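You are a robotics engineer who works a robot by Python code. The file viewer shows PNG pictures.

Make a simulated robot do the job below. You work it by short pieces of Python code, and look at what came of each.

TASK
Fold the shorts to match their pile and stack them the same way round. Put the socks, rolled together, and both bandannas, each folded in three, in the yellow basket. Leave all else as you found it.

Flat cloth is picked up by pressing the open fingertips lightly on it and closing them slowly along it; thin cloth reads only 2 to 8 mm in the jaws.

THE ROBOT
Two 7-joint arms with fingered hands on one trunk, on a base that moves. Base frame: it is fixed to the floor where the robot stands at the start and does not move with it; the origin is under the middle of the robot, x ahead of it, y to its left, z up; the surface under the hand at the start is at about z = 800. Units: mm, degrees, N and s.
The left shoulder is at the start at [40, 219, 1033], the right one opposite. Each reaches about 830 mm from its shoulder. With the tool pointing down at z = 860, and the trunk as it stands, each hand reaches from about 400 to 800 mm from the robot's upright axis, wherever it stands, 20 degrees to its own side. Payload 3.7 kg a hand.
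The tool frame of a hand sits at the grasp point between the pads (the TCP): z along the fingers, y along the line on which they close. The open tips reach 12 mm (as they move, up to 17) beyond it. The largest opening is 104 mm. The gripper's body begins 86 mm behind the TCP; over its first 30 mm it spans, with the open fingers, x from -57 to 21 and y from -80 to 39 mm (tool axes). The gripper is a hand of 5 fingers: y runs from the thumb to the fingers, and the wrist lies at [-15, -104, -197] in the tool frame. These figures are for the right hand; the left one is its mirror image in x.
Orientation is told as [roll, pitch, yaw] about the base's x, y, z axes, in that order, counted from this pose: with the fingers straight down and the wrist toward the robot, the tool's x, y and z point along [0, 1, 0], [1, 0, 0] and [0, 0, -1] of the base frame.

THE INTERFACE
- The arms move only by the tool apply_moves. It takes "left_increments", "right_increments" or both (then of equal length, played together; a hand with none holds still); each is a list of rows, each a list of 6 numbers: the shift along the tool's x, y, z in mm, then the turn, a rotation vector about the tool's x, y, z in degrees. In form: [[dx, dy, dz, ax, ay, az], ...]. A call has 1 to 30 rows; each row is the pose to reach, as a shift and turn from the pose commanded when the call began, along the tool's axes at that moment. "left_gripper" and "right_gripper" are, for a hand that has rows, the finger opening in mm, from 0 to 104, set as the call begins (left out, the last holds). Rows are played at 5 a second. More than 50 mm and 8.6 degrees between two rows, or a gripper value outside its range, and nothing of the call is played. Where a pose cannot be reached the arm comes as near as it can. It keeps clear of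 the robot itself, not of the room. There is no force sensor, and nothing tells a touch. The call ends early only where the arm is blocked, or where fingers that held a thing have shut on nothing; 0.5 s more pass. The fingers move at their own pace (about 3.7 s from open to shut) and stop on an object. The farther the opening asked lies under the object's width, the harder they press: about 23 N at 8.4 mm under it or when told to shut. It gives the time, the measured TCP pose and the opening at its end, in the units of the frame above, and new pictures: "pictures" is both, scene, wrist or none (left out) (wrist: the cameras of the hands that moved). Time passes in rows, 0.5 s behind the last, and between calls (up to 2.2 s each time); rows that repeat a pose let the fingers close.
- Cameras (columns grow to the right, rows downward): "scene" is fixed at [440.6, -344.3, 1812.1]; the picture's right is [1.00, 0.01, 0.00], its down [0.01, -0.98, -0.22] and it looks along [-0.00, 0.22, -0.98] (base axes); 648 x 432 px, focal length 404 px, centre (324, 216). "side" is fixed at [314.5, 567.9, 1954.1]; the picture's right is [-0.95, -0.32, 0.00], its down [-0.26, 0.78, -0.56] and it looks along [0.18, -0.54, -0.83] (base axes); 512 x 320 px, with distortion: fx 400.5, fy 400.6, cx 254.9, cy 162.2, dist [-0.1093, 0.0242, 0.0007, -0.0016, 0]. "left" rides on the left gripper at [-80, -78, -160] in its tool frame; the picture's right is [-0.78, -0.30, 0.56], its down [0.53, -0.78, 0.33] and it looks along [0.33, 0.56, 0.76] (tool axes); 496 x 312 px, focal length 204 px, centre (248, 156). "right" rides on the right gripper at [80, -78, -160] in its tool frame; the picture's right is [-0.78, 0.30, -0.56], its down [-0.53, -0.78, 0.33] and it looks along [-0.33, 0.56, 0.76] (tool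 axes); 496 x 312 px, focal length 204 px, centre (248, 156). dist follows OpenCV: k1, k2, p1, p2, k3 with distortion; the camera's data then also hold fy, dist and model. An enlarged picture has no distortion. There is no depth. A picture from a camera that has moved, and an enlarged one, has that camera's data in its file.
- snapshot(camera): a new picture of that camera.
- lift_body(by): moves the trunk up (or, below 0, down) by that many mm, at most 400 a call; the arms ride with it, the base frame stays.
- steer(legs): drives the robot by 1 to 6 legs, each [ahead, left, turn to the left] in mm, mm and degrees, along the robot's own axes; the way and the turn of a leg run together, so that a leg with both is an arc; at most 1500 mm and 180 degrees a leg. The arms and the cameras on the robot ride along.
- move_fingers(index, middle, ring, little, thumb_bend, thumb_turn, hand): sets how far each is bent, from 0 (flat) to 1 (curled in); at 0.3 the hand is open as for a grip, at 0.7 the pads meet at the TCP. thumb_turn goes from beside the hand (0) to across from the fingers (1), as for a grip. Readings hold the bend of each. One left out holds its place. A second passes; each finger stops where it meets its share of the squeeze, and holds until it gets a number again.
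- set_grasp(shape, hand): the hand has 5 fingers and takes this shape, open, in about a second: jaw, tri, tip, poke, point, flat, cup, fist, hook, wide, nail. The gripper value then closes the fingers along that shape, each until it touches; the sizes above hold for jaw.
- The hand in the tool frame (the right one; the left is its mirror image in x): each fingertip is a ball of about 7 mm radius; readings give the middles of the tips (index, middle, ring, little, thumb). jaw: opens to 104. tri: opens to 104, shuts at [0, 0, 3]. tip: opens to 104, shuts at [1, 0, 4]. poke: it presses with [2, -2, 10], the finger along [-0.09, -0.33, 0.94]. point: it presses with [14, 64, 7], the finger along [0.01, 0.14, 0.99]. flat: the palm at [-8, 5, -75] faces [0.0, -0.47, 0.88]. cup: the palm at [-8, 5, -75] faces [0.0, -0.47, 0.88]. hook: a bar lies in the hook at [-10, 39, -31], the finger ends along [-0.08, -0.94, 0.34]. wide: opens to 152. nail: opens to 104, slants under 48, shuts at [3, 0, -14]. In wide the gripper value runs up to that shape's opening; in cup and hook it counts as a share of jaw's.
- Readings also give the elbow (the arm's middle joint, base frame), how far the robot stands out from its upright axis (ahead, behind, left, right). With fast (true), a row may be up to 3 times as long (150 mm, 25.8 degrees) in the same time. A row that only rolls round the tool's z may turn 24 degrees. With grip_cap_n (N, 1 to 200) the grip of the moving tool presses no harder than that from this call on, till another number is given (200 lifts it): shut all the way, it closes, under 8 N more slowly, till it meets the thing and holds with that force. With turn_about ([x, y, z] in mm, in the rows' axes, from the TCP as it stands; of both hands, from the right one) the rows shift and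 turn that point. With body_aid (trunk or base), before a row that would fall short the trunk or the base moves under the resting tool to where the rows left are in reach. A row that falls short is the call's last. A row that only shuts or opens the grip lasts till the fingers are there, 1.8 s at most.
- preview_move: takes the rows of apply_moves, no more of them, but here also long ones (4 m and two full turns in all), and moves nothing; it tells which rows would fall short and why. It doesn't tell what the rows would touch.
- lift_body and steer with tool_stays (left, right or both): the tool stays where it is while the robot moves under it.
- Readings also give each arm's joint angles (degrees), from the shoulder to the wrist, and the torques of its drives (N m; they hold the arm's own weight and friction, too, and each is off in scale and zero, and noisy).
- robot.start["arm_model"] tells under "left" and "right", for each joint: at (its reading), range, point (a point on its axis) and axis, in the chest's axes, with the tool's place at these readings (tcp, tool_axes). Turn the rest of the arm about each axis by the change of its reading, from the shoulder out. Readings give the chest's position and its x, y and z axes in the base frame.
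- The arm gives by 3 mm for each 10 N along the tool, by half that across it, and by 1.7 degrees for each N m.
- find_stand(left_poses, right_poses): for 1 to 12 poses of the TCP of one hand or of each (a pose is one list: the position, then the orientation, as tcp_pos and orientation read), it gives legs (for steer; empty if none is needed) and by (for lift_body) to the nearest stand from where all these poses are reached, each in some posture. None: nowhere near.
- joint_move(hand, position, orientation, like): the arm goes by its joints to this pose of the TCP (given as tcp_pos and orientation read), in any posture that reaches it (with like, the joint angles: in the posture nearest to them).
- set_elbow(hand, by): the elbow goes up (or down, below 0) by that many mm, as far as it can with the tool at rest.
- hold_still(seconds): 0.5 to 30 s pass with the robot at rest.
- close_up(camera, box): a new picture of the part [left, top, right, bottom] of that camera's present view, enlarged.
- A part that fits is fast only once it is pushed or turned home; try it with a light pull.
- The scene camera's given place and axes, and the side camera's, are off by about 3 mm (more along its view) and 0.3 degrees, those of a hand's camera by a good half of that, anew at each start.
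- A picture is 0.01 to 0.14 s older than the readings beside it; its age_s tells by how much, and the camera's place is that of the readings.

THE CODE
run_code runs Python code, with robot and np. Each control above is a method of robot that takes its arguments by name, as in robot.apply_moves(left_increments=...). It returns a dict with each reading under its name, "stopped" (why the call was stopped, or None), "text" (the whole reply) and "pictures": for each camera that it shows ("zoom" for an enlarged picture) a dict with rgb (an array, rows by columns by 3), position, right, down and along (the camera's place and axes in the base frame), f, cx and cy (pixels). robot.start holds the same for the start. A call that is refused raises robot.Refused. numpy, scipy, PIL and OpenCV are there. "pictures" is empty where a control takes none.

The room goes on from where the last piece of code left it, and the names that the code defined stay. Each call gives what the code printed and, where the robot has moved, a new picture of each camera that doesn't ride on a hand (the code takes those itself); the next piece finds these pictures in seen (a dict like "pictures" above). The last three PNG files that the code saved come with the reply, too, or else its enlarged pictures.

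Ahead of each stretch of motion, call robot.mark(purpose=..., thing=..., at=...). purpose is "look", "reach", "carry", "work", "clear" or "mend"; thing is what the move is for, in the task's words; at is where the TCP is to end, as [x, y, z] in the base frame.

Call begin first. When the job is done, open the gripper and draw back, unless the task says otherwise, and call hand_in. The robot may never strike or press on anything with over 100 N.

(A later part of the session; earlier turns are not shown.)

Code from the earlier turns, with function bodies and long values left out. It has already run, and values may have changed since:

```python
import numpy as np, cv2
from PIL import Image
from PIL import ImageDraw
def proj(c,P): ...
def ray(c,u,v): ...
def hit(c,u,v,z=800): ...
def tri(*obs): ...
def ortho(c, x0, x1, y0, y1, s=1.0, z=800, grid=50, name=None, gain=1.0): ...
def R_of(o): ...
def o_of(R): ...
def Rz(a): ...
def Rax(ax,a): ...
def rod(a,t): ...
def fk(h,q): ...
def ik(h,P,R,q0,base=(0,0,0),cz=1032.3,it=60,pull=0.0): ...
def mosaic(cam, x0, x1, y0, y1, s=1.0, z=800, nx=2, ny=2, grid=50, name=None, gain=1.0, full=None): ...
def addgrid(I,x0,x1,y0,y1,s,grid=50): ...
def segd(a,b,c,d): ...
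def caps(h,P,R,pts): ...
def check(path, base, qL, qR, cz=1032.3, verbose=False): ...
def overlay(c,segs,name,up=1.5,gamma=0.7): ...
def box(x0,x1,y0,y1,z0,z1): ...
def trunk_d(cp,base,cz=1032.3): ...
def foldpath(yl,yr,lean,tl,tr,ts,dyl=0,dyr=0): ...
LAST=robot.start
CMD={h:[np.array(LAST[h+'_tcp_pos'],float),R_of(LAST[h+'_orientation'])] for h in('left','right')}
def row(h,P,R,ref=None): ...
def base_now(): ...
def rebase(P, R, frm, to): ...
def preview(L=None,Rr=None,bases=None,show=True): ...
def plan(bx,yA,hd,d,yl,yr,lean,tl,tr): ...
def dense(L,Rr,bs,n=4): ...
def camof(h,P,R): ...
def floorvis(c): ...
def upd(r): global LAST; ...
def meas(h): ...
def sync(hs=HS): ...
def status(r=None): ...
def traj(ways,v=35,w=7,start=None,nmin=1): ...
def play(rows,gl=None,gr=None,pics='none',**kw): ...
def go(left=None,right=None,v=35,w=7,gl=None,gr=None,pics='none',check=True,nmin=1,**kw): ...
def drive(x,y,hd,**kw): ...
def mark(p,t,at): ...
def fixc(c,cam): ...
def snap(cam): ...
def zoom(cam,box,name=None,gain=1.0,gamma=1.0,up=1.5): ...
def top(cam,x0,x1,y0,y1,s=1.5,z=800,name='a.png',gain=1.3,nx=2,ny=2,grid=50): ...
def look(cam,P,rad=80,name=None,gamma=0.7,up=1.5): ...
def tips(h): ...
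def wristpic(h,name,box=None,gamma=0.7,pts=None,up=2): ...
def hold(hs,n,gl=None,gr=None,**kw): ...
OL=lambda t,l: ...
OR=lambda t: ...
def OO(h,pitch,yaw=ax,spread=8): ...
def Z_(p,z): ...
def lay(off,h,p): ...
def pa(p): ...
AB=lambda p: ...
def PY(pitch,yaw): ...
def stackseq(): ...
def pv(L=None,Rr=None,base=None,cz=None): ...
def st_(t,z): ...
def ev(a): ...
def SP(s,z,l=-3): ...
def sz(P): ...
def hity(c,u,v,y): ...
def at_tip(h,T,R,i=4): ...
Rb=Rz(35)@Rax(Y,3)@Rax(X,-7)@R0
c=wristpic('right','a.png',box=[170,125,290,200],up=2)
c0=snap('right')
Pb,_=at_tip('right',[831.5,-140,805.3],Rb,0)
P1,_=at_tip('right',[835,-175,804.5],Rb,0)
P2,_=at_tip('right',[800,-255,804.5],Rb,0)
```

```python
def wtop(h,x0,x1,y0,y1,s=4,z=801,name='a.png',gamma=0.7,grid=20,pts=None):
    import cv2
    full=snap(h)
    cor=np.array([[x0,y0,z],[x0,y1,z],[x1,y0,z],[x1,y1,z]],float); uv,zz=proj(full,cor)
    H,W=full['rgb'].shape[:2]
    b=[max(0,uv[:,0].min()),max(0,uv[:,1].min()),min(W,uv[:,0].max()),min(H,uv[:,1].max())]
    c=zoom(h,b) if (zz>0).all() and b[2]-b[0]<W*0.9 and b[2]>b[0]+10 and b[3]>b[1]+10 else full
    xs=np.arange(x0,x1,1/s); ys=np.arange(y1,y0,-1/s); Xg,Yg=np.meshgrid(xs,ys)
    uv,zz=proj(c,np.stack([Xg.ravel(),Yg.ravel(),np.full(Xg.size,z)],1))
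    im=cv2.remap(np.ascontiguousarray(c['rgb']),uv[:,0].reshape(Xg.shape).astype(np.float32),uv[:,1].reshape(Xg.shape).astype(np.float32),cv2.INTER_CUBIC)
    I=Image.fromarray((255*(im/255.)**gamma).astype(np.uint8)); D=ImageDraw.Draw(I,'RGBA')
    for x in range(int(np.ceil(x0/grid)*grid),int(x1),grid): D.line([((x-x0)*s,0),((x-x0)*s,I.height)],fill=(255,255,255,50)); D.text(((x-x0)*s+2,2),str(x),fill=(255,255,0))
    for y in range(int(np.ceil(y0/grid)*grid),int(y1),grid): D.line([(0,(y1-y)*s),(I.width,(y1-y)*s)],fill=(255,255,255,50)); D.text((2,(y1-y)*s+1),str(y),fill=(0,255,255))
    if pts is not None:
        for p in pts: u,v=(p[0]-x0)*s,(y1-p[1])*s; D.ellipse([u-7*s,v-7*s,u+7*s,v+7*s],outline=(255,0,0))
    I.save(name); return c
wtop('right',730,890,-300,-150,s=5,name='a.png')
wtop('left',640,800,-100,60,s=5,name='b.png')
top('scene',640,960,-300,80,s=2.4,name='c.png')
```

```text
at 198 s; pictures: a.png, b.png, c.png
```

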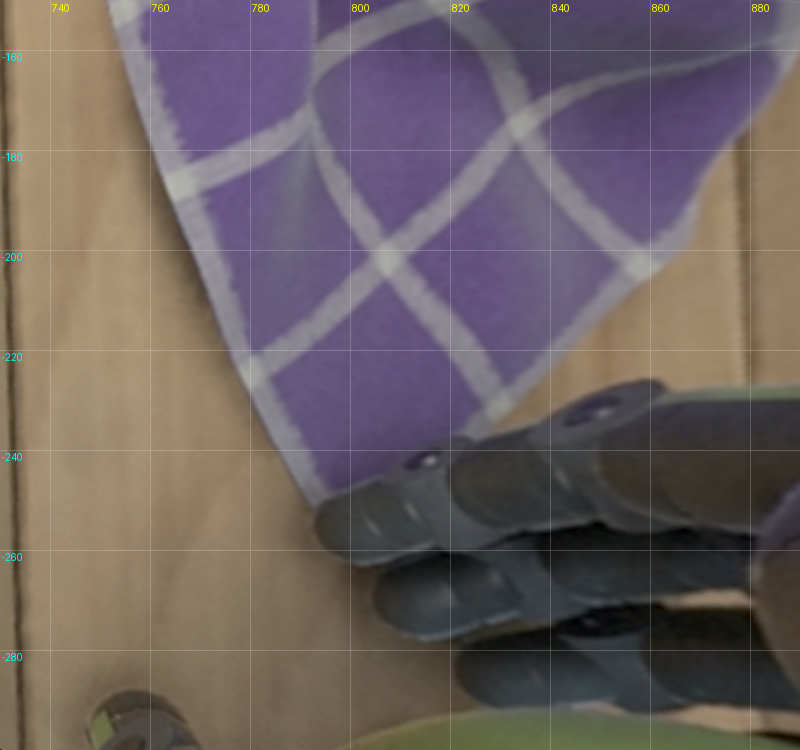

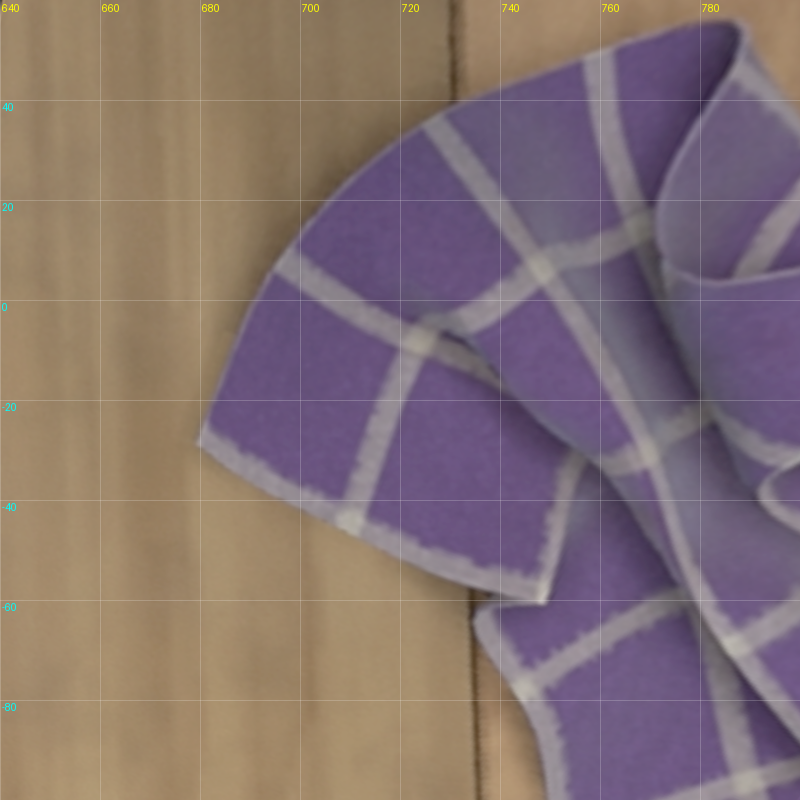

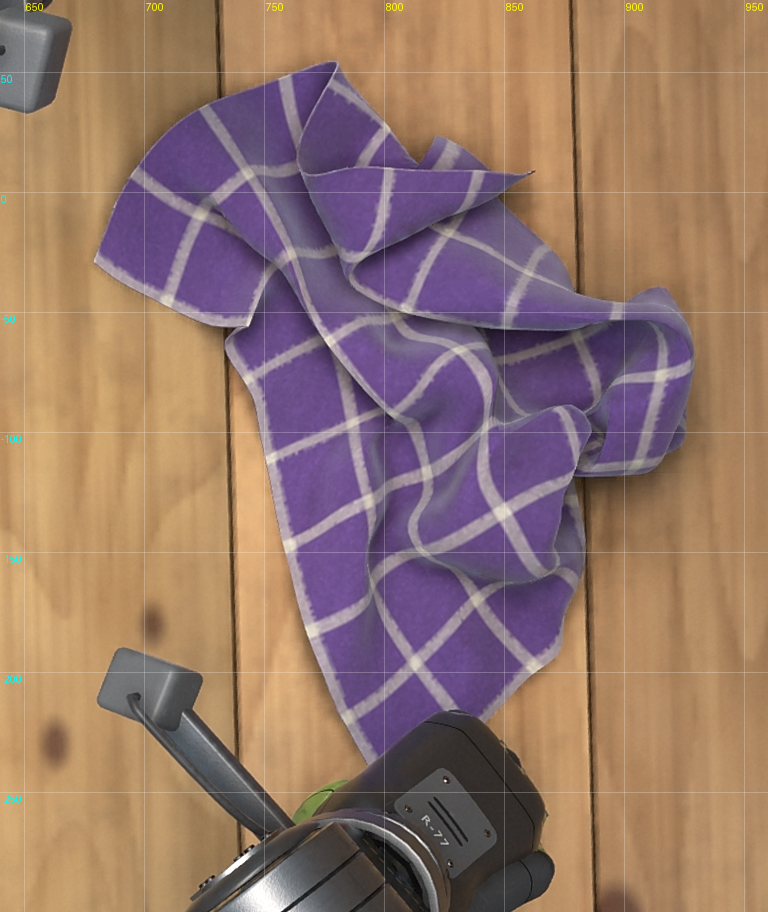

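```python
RL=PY(0,30); RR=PY(0,55)
PL=np.r_[np.array([685.5,-26.5])+24*ev(30)[:2],809.5]
PR=np.r_[np.array([799.5,-250])+24*ev(55)[:2],809.5]
print(PL,PR)
mark('reach','purple bandanna corners',PL)
P0,R0r=CMD['right']
r=go(left=[(PL+[-25,30,60],PY(0,20)),(PL+[0,0,22],RL),(PL+[0,0,8],RL),(PL,RL)],
     right=[(P0+[3,3,16],R0r),(PR+[0,0,20],RR),(PR+[0,0,8],RR),(PR,RR)],v=[25,20,10,5],gl=32,gr=32)
status(); print(np.round(tips('left'),1),np.round(tips('right'),1))
wristpic('left','a.png',box=[190,110,350,240],up=2)
wristpic('right','b.png',box=[146,110,306,240],up=2)
```

```text
[706.28460969 -14.5        809.5       ] [ 813.26583447 -230.34035094  809.5       ]
t 200.1 stopped None base [133.0, -126.9, -0.1] chest z 1036.5
  left [707.4, -13.2, 813.9] [-0.3, -0.6, 30.0] w 33.4 cmd-meas [-1.1 -1.3 -4.4] q [104, 20, -115, 90, 65, -77, 105] elb [467, 190, 1102]
  right [812.6, -229.5, 810.8] [0.1, 0.0, 55.0] w 32.4 cmd-meas [ 0.7 -0.8 -1.3] q [81, 14, -68, 35, 92, -65, -40] elb [481, -401, 996]
[[729.9  -7.1 810.4]
 [721.8   8.6 809.9]
 [714.1  22.2 814.5]
 [707.2  36.3 825.5]
 [686.7 -25.2 810.5]] [[ 820.9 -206.8  807. ]
 [ 835.2 -216.6  806.5]
 [ 849.1 -225.8  810. ]
 [ 861.6 -232.8  822.8]
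 [ 799.5 -248.3  807.2]]
at 200 s; pictures: scene, side, a.png, b.png
```

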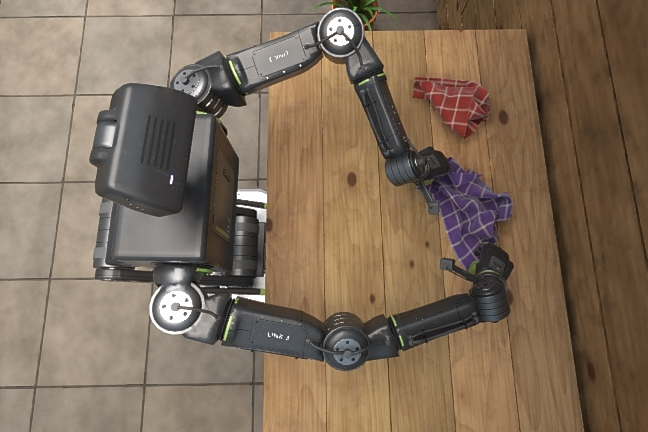

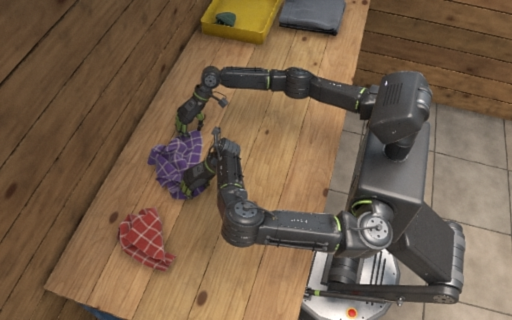

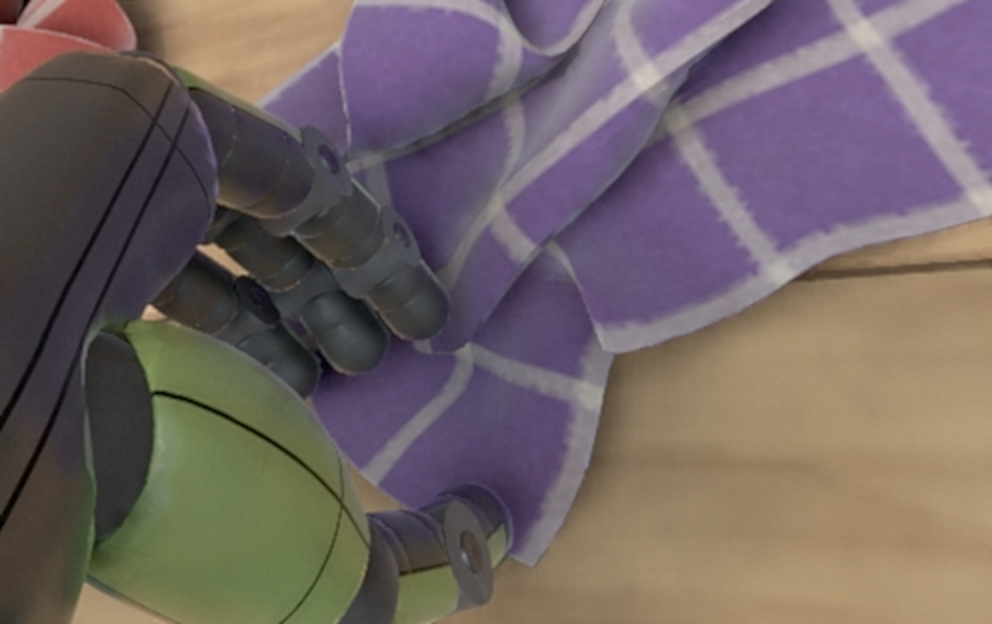

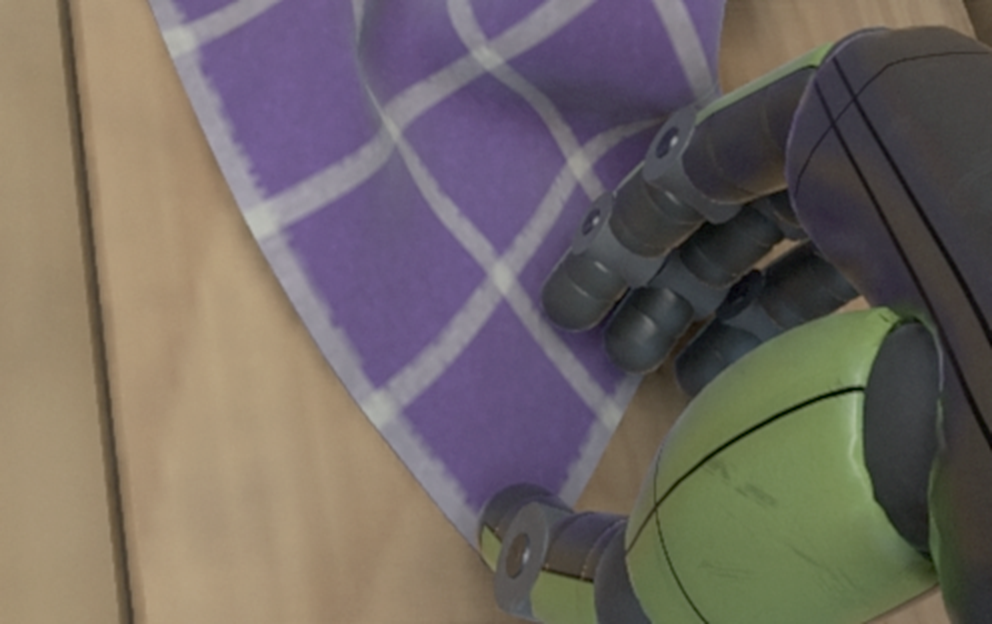

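```python
PL=CMD['left'][0]+[0,0,0.7]; PR=CMD['right'][0]+[0,0,-1]
r=play({'left':[(PL,RL)],'right':[(PR,RR)]},gl=0,gr=0)
status()
mark('work','purple bandanna',PL+[0,0,70])
r=go(left=[(PL+[0,0,20],RL),(np.array([720,-5,890.]),PY(5,18))],right=[(PR+[0,0,20],RR),(np.array([795,-245,890.]),PY(5,42))],v=[12,25])
status()
wristpic('left','a.png'); wristpic('right','b.png')
look('side',(790,-120,850),190,'c.png',gamma=0.7,up=1.9)
```

```text
t 200.9 stopped None base [133.0, -126.9, -0.1] chest z 1036.5
  left [707.9, -13.7, 814.6] [-0.4, -0.5, 30.0] w 15.6 cmd-meas [-1.6 -0.8 -4.4] q [104, 20, -114, 90, 65, -77, 105] elb [468, 190, 1102]
  right [812.5, -230.3, 811.0] [0.1, 0.2, 55.0] w 17.8 cmd-meas [ 0.8 -0.  -2.5] q [81, 14, -68, 35, 92, -65, -40] elb [481, -401, 996]
t 203.5 stopped None base [133.0, -126.9, -0.1] chest z 1035.8
  left [720.2, -4.4, 889.4] [0.1, -5.2, 18.2] w 0.0 cmd-meas [-0.2 -0.6  0.6] q [112, 26, -113, 94, 66, -74, 92] elb [446, 216, 1139]
  right [794.2, -244.3, 890.0] [0.0, -5.0, 42.1] w 0.0 cmd-meas [ 0.8 -0.7  0. ] q [85, 28, -71, 63, 86, -61, -10] elb [460, -475, 1019]
at 204 s; pictures: scene, side, a.png, b.png, c.png
```

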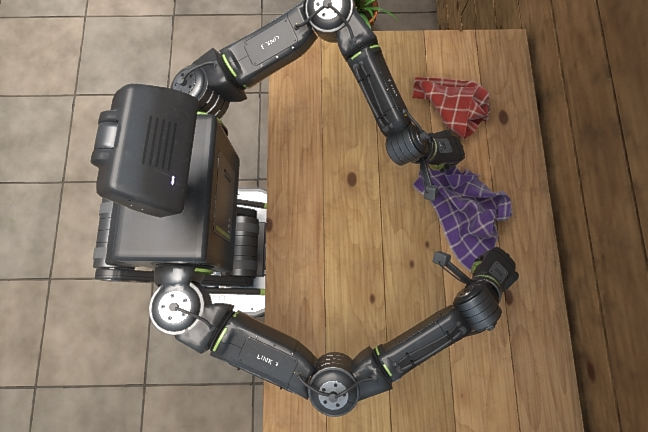

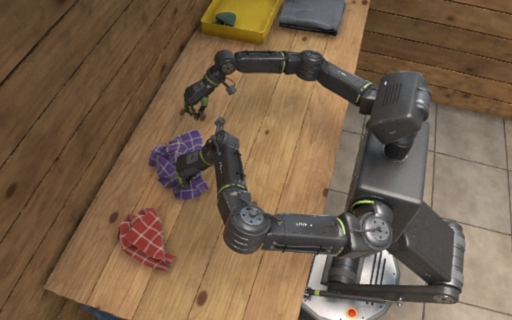

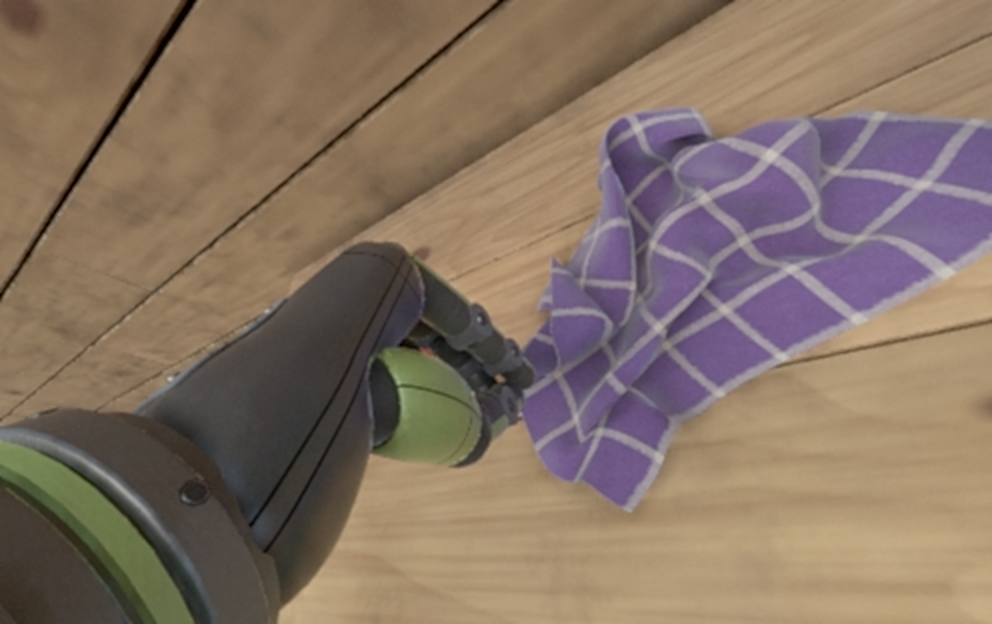

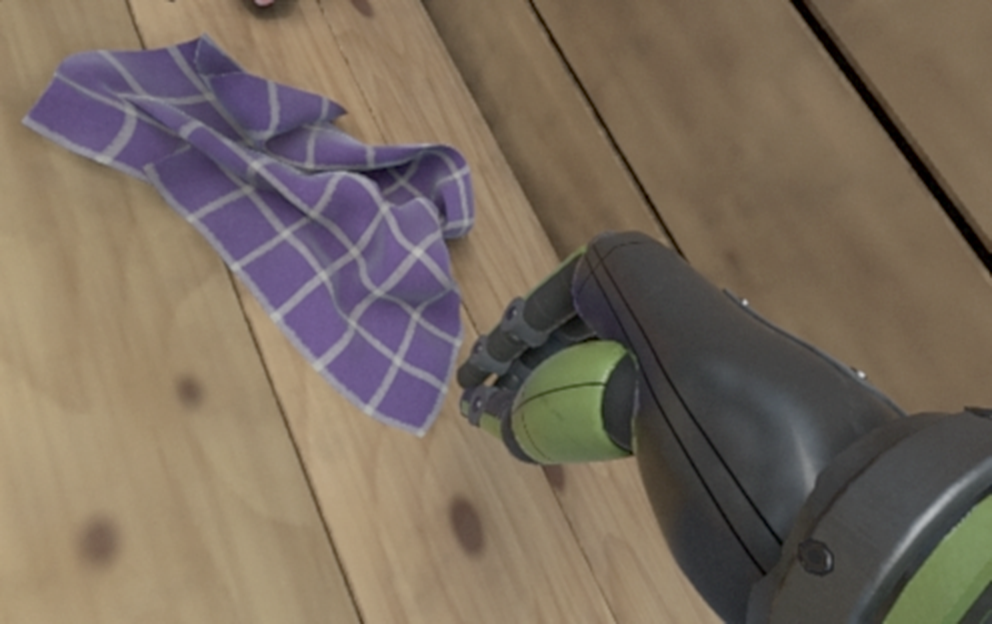

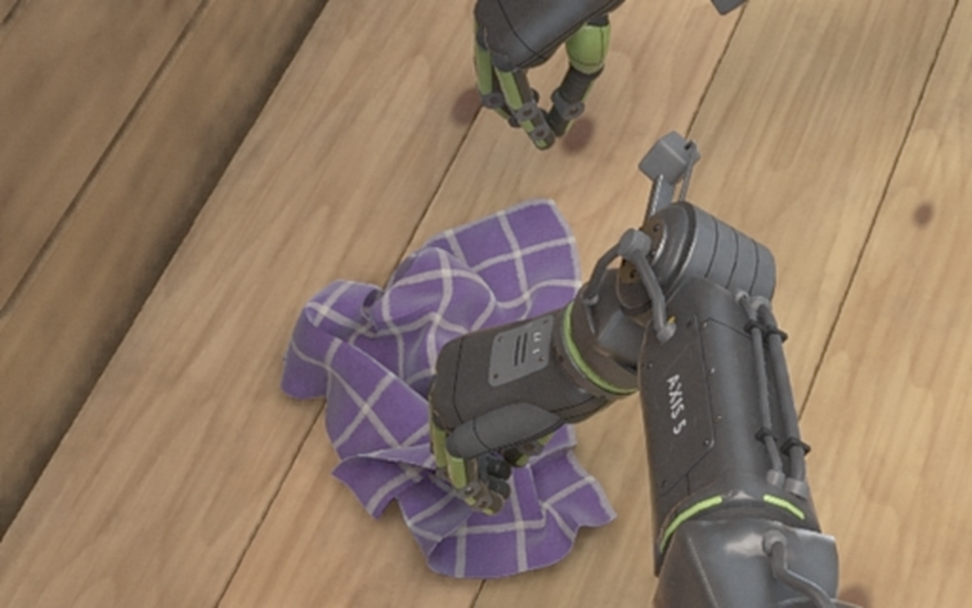

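```python
wtop('right',730,890,-300,-150,s=5,name='a.png')
wtop('left',640,800,-100,60,s=5,name='b.png')
wtop('right',640,800,-100,60,s=5,name='c.png')
```

```text
at 204 s; pictures: a.png, b.png, c.png
```

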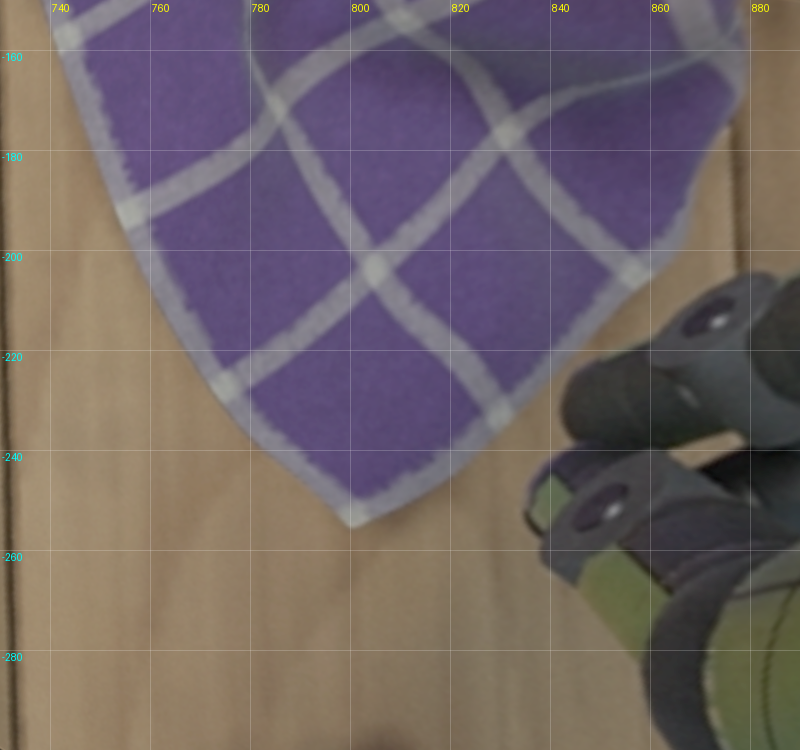

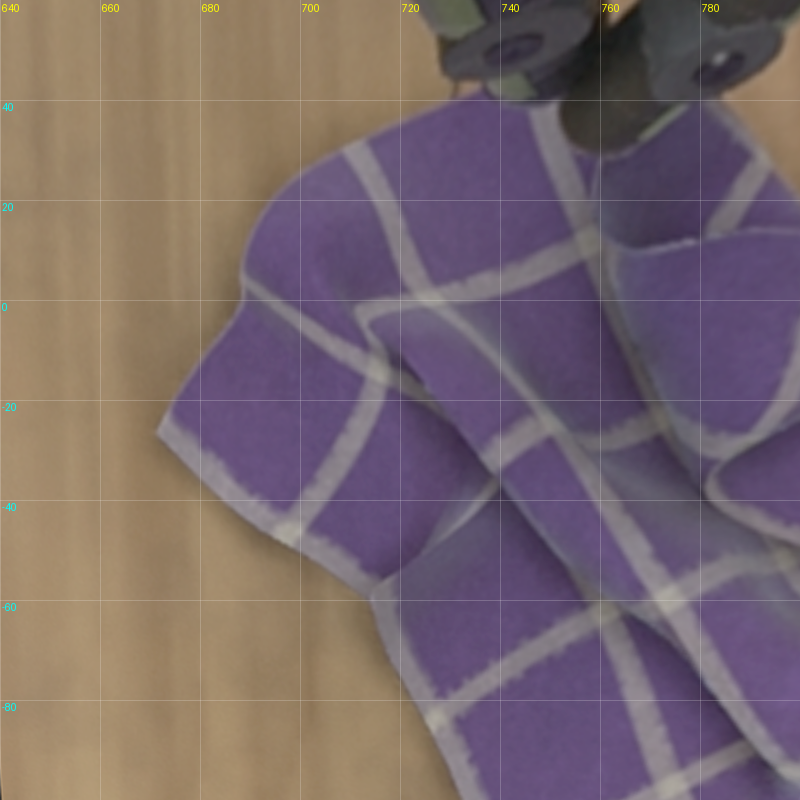

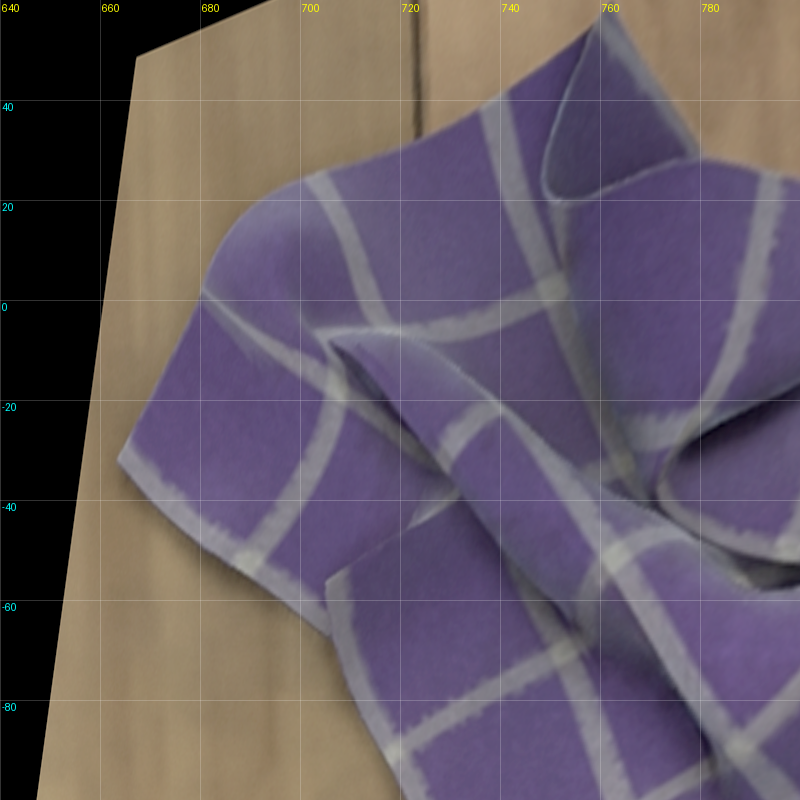

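```python
RL=PY(0,10); RR=PY(0,55)
PL=np.r_[np.array([673,-26.5])+23*ev(10)[:2],809.8]
PR=np.r_[np.array([800,-249.5])+24*ev(55)[:2],808.5]
mark('mend','purple bandanna corners',PL)
r=go(left=[(PL+[3,3,30],RL),(PL+[0,0,9],RL),(PL,RL)],
     right=[(PR+[-3,-3,30],RR),(PR+[0,0,9],RR),(PR,RR)],v=[14,10,5],gl=30,gr=32)
status(); print(np.round(tips('left'),1),np.round(tips('right'),1))
wristpic('left','a.png',box=[190,110,350,240],up=2)
wristpic('right','b.png',box=[146,110,306,240],up=2)
```

```text
t 205.9 stopped None base [133.0, -126.9, -0.1] chest z 1037.2
  left [696.7, -21.5, 813.5] [-0.1, -0.4, 10.0] w 30.4 cmd-meas [-1.  -1.  -3.7] q [105, 26, -115, 97, 61, -66, 91] elb [456, 221, 1103]
  right [813.0, -229.1, 810.6] [-0.1, 0.3, 55.0] w 31.9 cmd-meas [ 0.8 -0.7 -2.1] q [81, 14, -68, 35, 92, -64, -41] elb [481, -400, 997]
[[718.2 -23.7 810.4]
 [715.5  -6.8 809.9]
 [713.1   9.9 814.2]
 [711.8  25.4 824.9]
 [674.3 -25.6 809.9]] [[ 821.4 -206.9  805.9]
 [ 834.7 -216.5  806.8]
 [ 849.3 -225.3  811.3]
 [ 863.9 -231.9  822.4]
 [ 799.4 -249.1  807.4]]
at 206 s; pictures: scene, side, a.png, b.png
```

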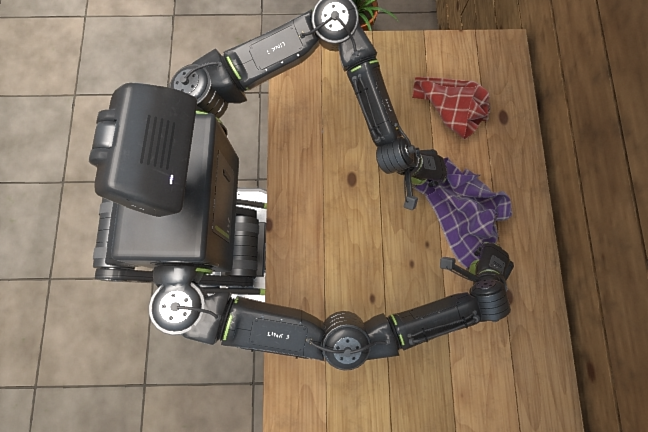

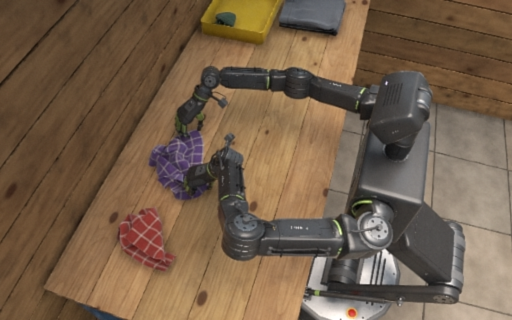

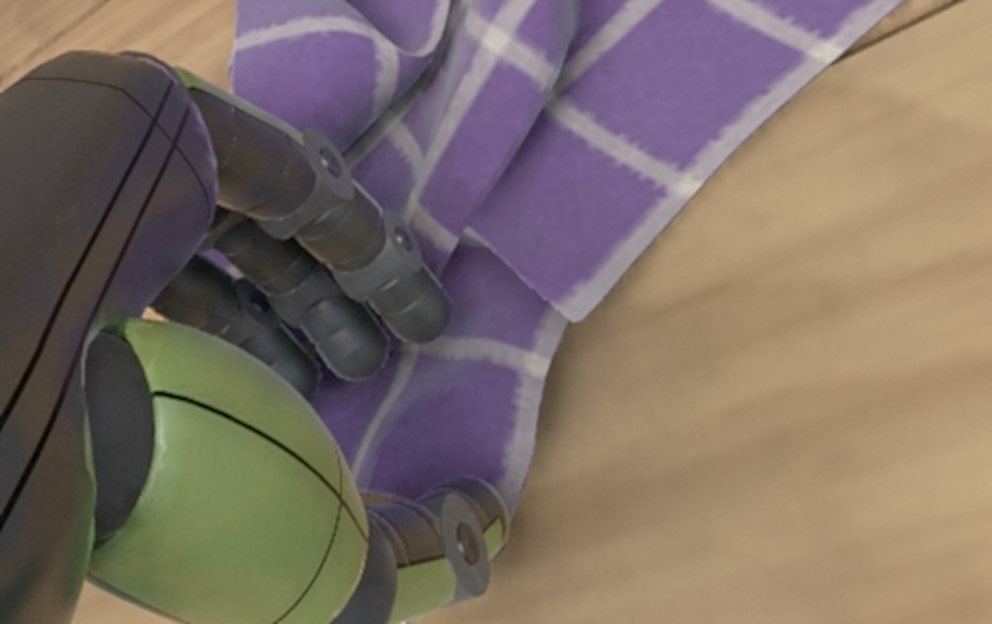

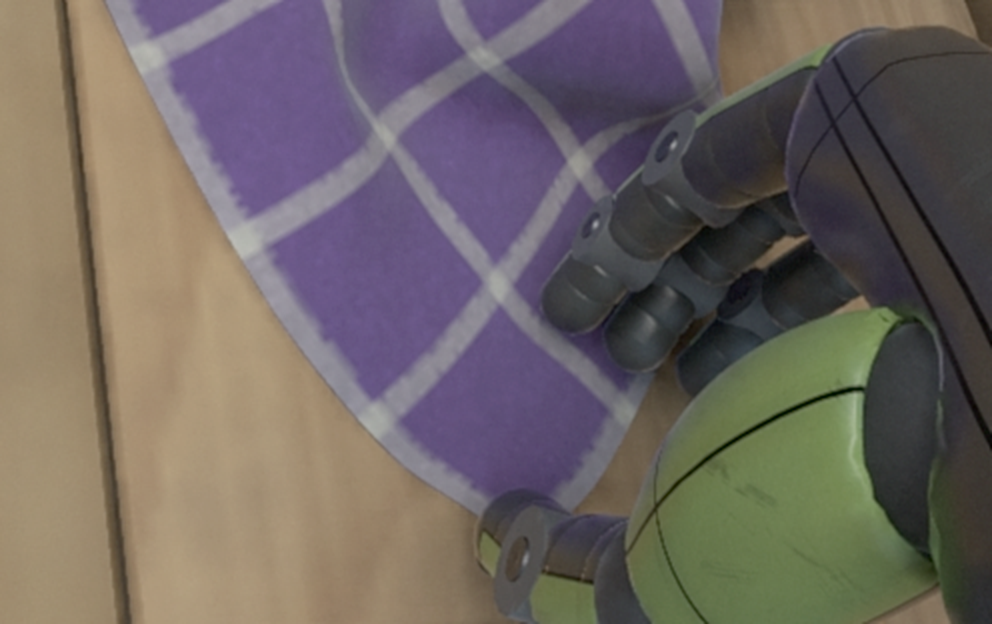

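```python
r=hold(['left','right'],1,gl=0,gr=0)
status()
wristpic('left','a.png',box=[190,110,350,240],up=2)
wristpic('right','b.png',box=[146,110,306,240],up=2)
```

```text
t 208.4 stopped None base [133.0, -126.9, -0.1] chest z 1037.1
  left [696.8, -21.8, 813.9] [-0.1, -0.3, 9.9] w 0.0 cmd-meas [-1.1 -0.7 -4.1] q [105, 26, -114, 97, 62, -66, 91] elb [456, 220, 1103]
  right [812.8, -228.8, 810.3] [-0.2, 0.2, 55.0] w 0.0 cmd-meas [ 1.  -1.  -1.8] q [81, 14, -68, 35, 92, -64, -40] elb [481, -400, 997]
at 208 s; pictures: scene, side, a.png, b.png
```

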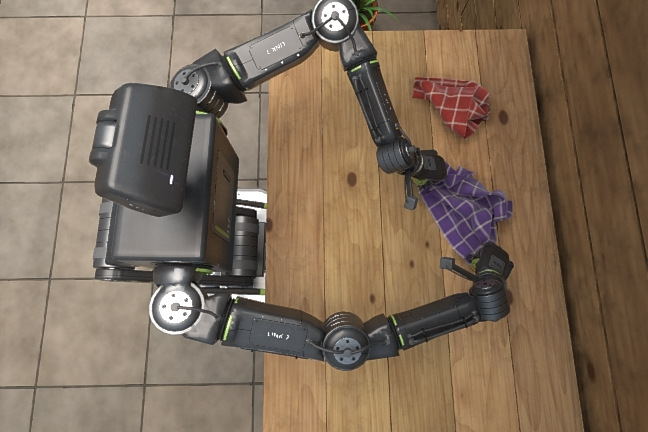

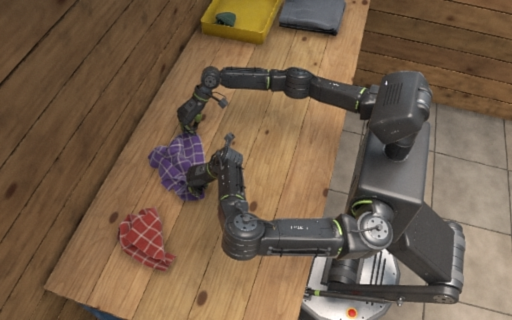

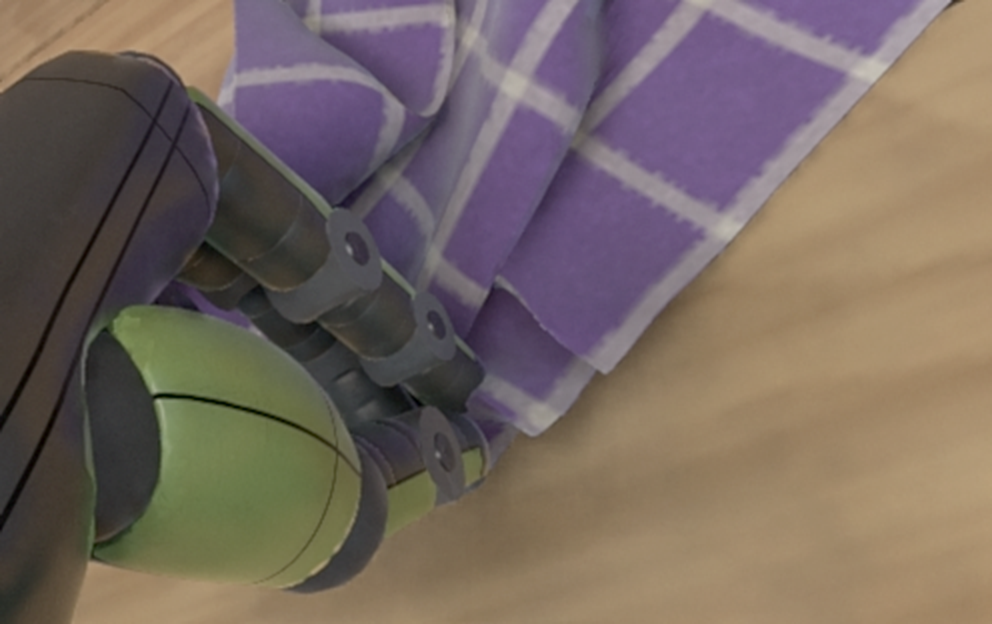

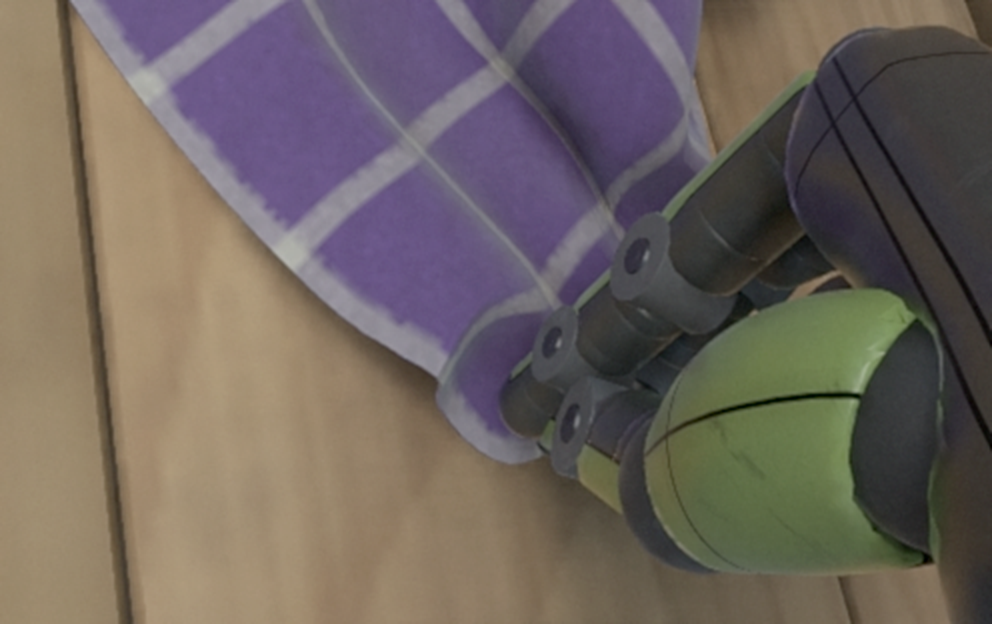

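```python
look('side',(812,-229,810),45,'c.png',gamma=0.7,up=1.9)
mark('work','purple bandanna',PL+[0,0,35])
r=go(left=[(PL+[0,0,35],RL)],right=[(PR+[0,0,35],RR)],v=12)
status()
wristpic('left','a.png',box=[170,100,370,250],up=2)
wristpic('right','b.png',box=[126,100,326,250],up=2)
```

```text
t 210.4 stopped None base [133.0, -126.9, -0.1] chest z 1037.3
  left [696.2, -22.4, 843.9] [0.0, 0.0, 10.0] w 0.0 cmd-meas [-0.5 -0.1  0.9] q [108, 27, -113, 97, 66, -68, 88] elb [451, 222, 1120]
  right [813.6, -228.7, 843.3] [0.0, 0.3, 54.9] w 0.0 cmd-meas [ 0.2 -1.1  0.2] q [84, 14, -68, 36, 92, -67, -38] elb [482, -402, 1013]
at 211 s; pictures: scene, side, c.png, a.png, b.png
```

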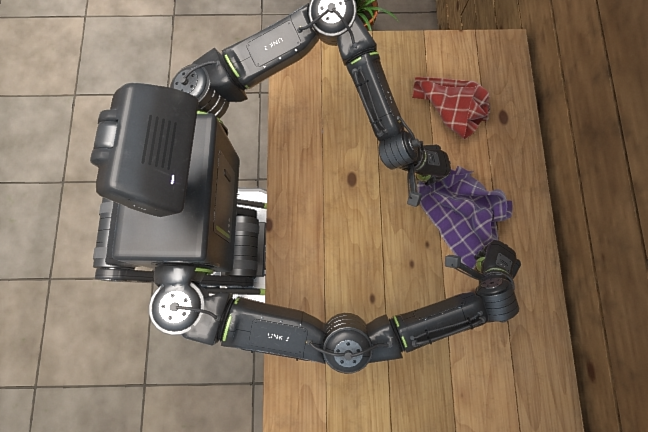

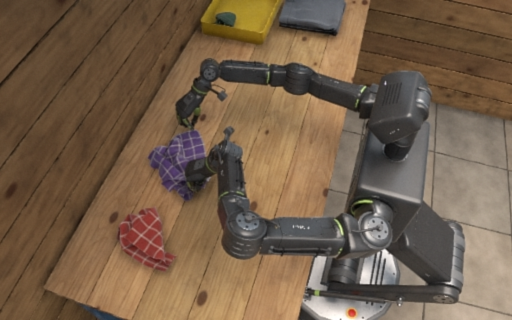

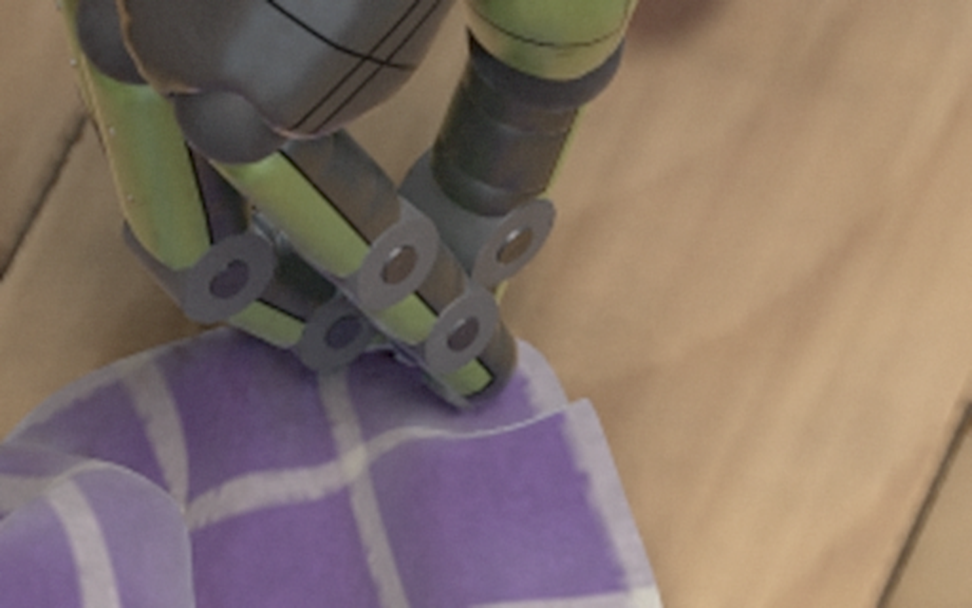

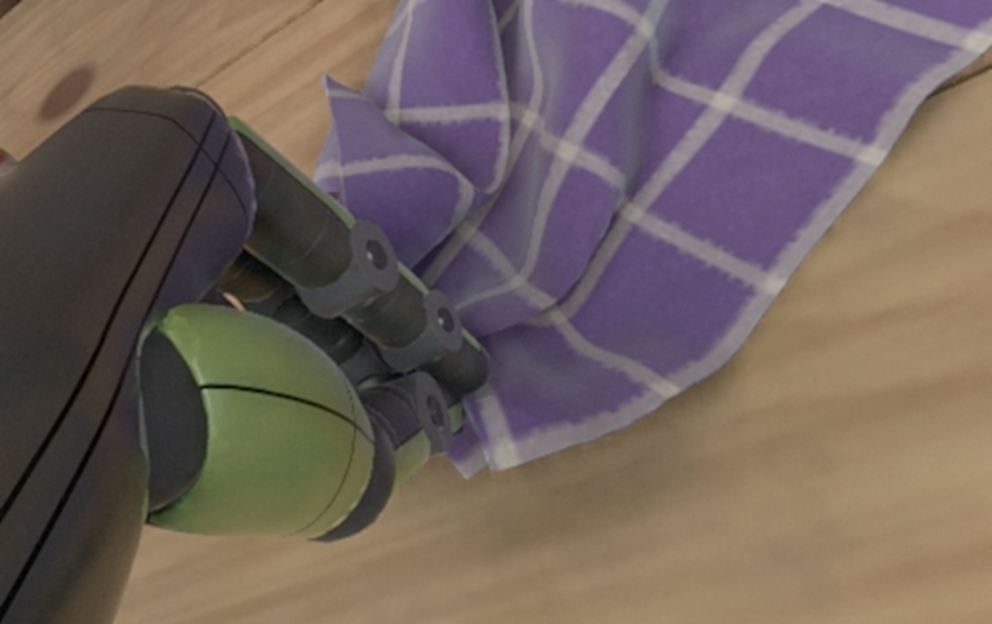

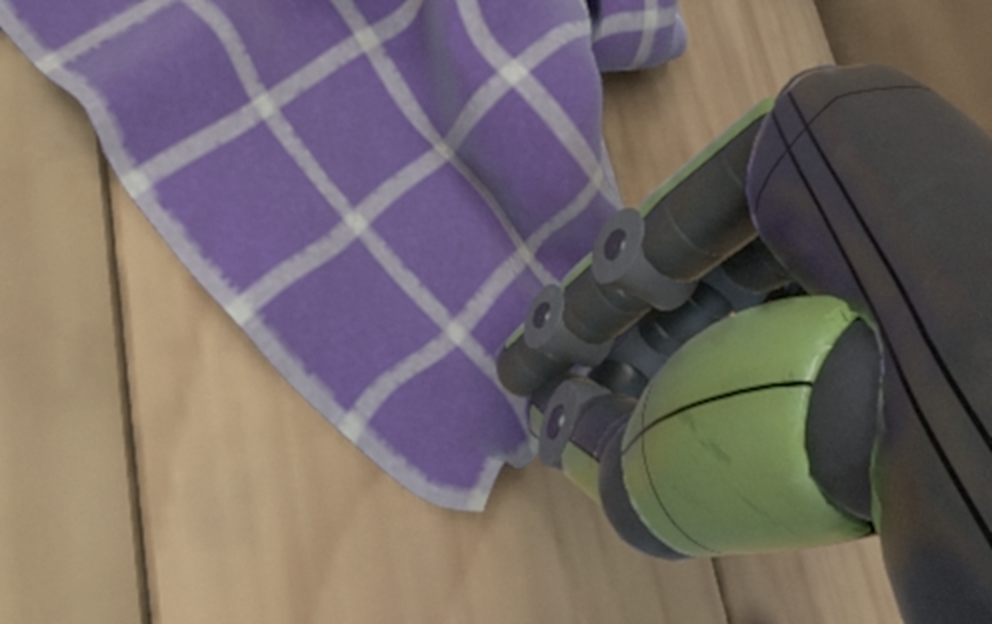

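```python
wtop('right',720,880,-300,-150,s=5,name='a.png')
look('side',(800,-229,810),70,'b.png',gamma=0.7,up=1.9)
top('side',720,880,-300,-150,s=5,name='c.png',grid=20,nx=1,ny=1,gain=1.5)
print(LAST['right_fingertips'],LAST['left_fingertips'])
```

```text
[[6.7, 3.0, 3.8], [-12.4, 2.9, 3.7], [-28.0, 3.8, -0.8], [-43.0, 4.8, -11.5], [-1.1, -0.6, 1.1]] [[-8.2, 4.1, 3.9], [10.8, -1.1, 1.4], [28.4, -0.6, 0.7], [41.6, 2.4, -12.5], [0.3, -2.3, 0.7]]
at 215 s; pictures: a.png, b.png, c.png
```

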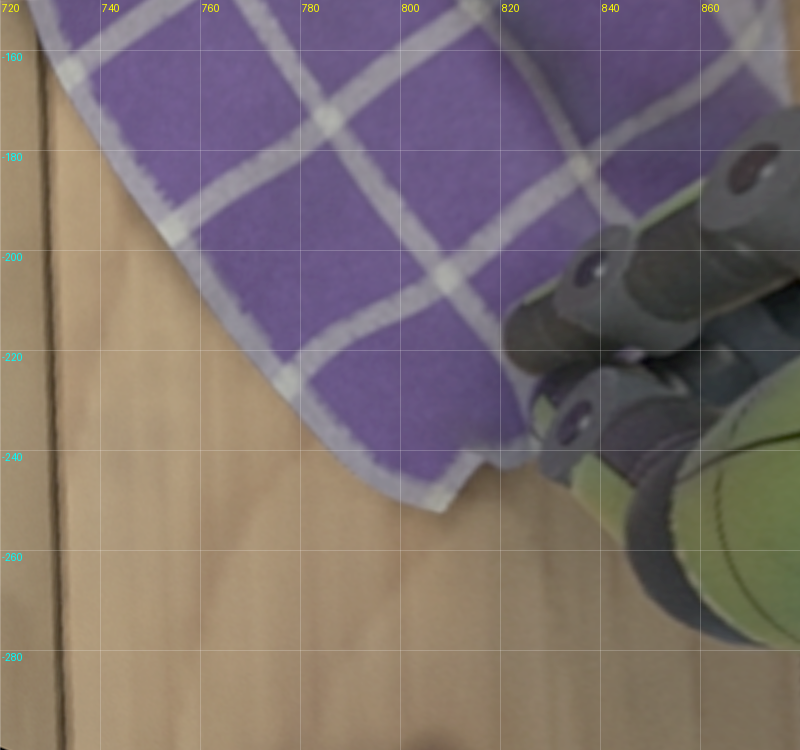

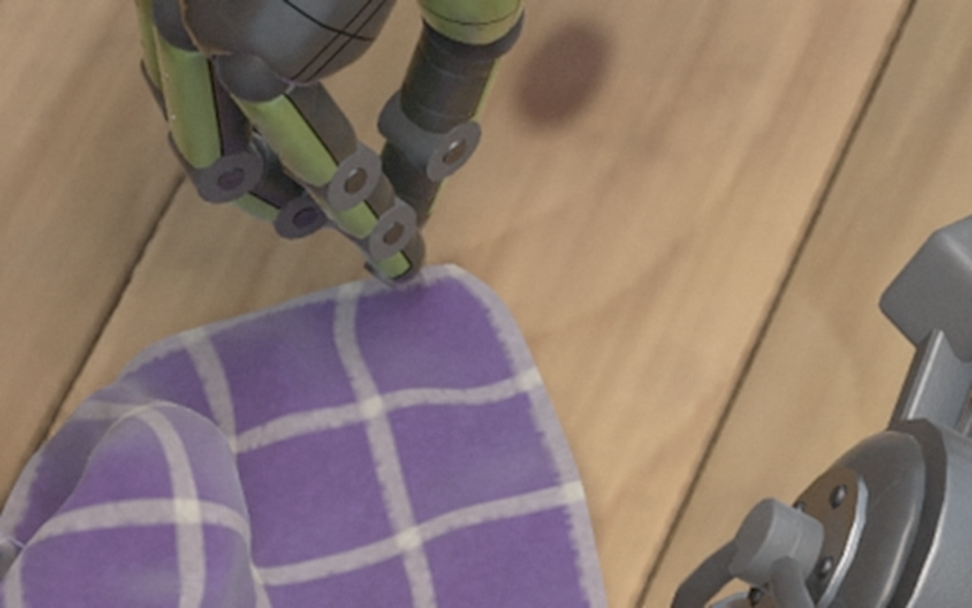

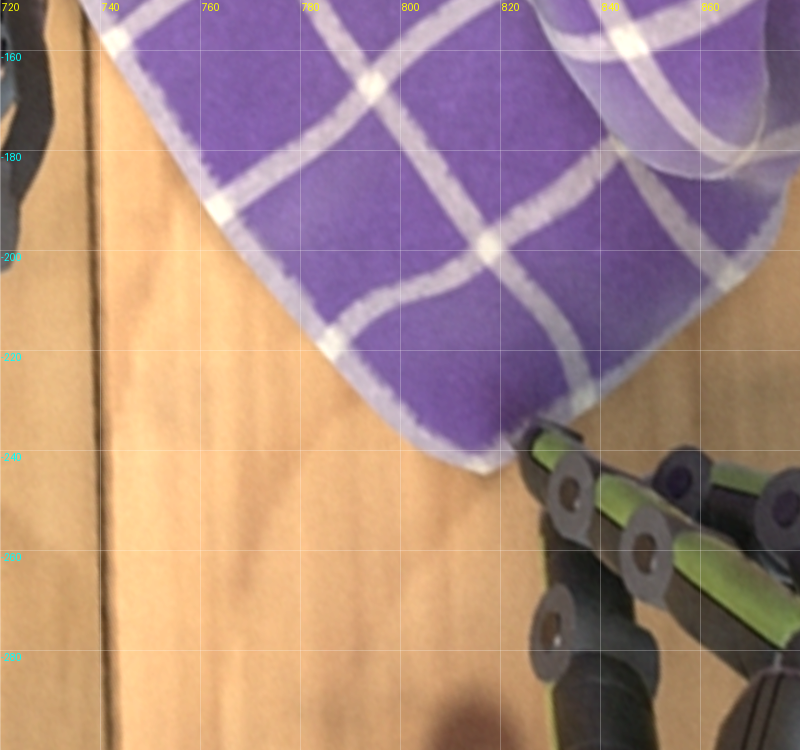

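```python
RR=PY(0,35)
PR=np.r_[np.array([791.5,-237])+29*ev(35)[:2],807.8]
mark('mend','purple bandanna corner',PR)
P0,R0r=CMD['right']
r=go(right=[(PR+[0,0,30],PY(0,42)),(PR+[0,0,11],RR),(PR,RR)],v=[5,5,4],w=3,gr=42)
status(); print(np.round(tips('right'),1))
wristpic('right','a.png',box=[146,110,306,240],up=2)
r=hold(['right'],1,gr=0)
status(); print(LAST['right_fingertips'])
wristpic('right','b.png',box=[146,110,306,240],up=2)
look('side',(815,-220,810),45,'c.png',gamma=0.7,up=1.9)
```

```text
t 218.1 stopped None base [133.0, -126.9, -0.1] chest z 1035.9
  left [695.7, -22.0, 844.6] [-0.1, -0.1, 10.0] w 0.0 cmd-meas [-0.  -0.5  0.2] q [108, 27, -113, 97, 66, -68, 88] elb [450, 223, 1120]
  right [814.6, -219.6, 810.7] [0.1, 0.1, 35.1] w 42.2 cmd-meas [ 0.7 -0.8 -2.9] q [82, 19, -78, 51, 81, -56, -5] elb [476, -426, 999]
[[ 833.9 -198.8  806.5]
 [ 844.5 -213.1  806.4]
 [ 853.5 -226.6  810.1]
 [ 863.3 -236.6  822.9]
 [ 789.9 -236.2  808. ]]
t 221.1 stopped None base [133.0, -126.9, -0.1] chest z 1035.8
  left [695.5, -21.9, 844.3] [-0.1, -0.1, 10.0] w 0.0 cmd-meas [ 0.2 -0.6  0.5] q [108, 27, -113, 97, 66, -68, 88] elb [450, 223, 1119]
  right [814.4, -218.2, 812.1] [0.1, -0.1, 35.2] w 0.0 cmd-meas [ 0.9 -2.2 -4.3] q [82, 19, -78, 51, 81, -56, -5] elb [476, -426, 999]
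[[5.8, 2.4, 4.1], [-10.1, 3.1, 4.5], [-27.5, -0.4, 0.7], [-43.4, 2.4, -12.1], [0.5, -10.8, 4.9]]
at 222 s; pictures: scene, side, a.png, b.png, c.png
```

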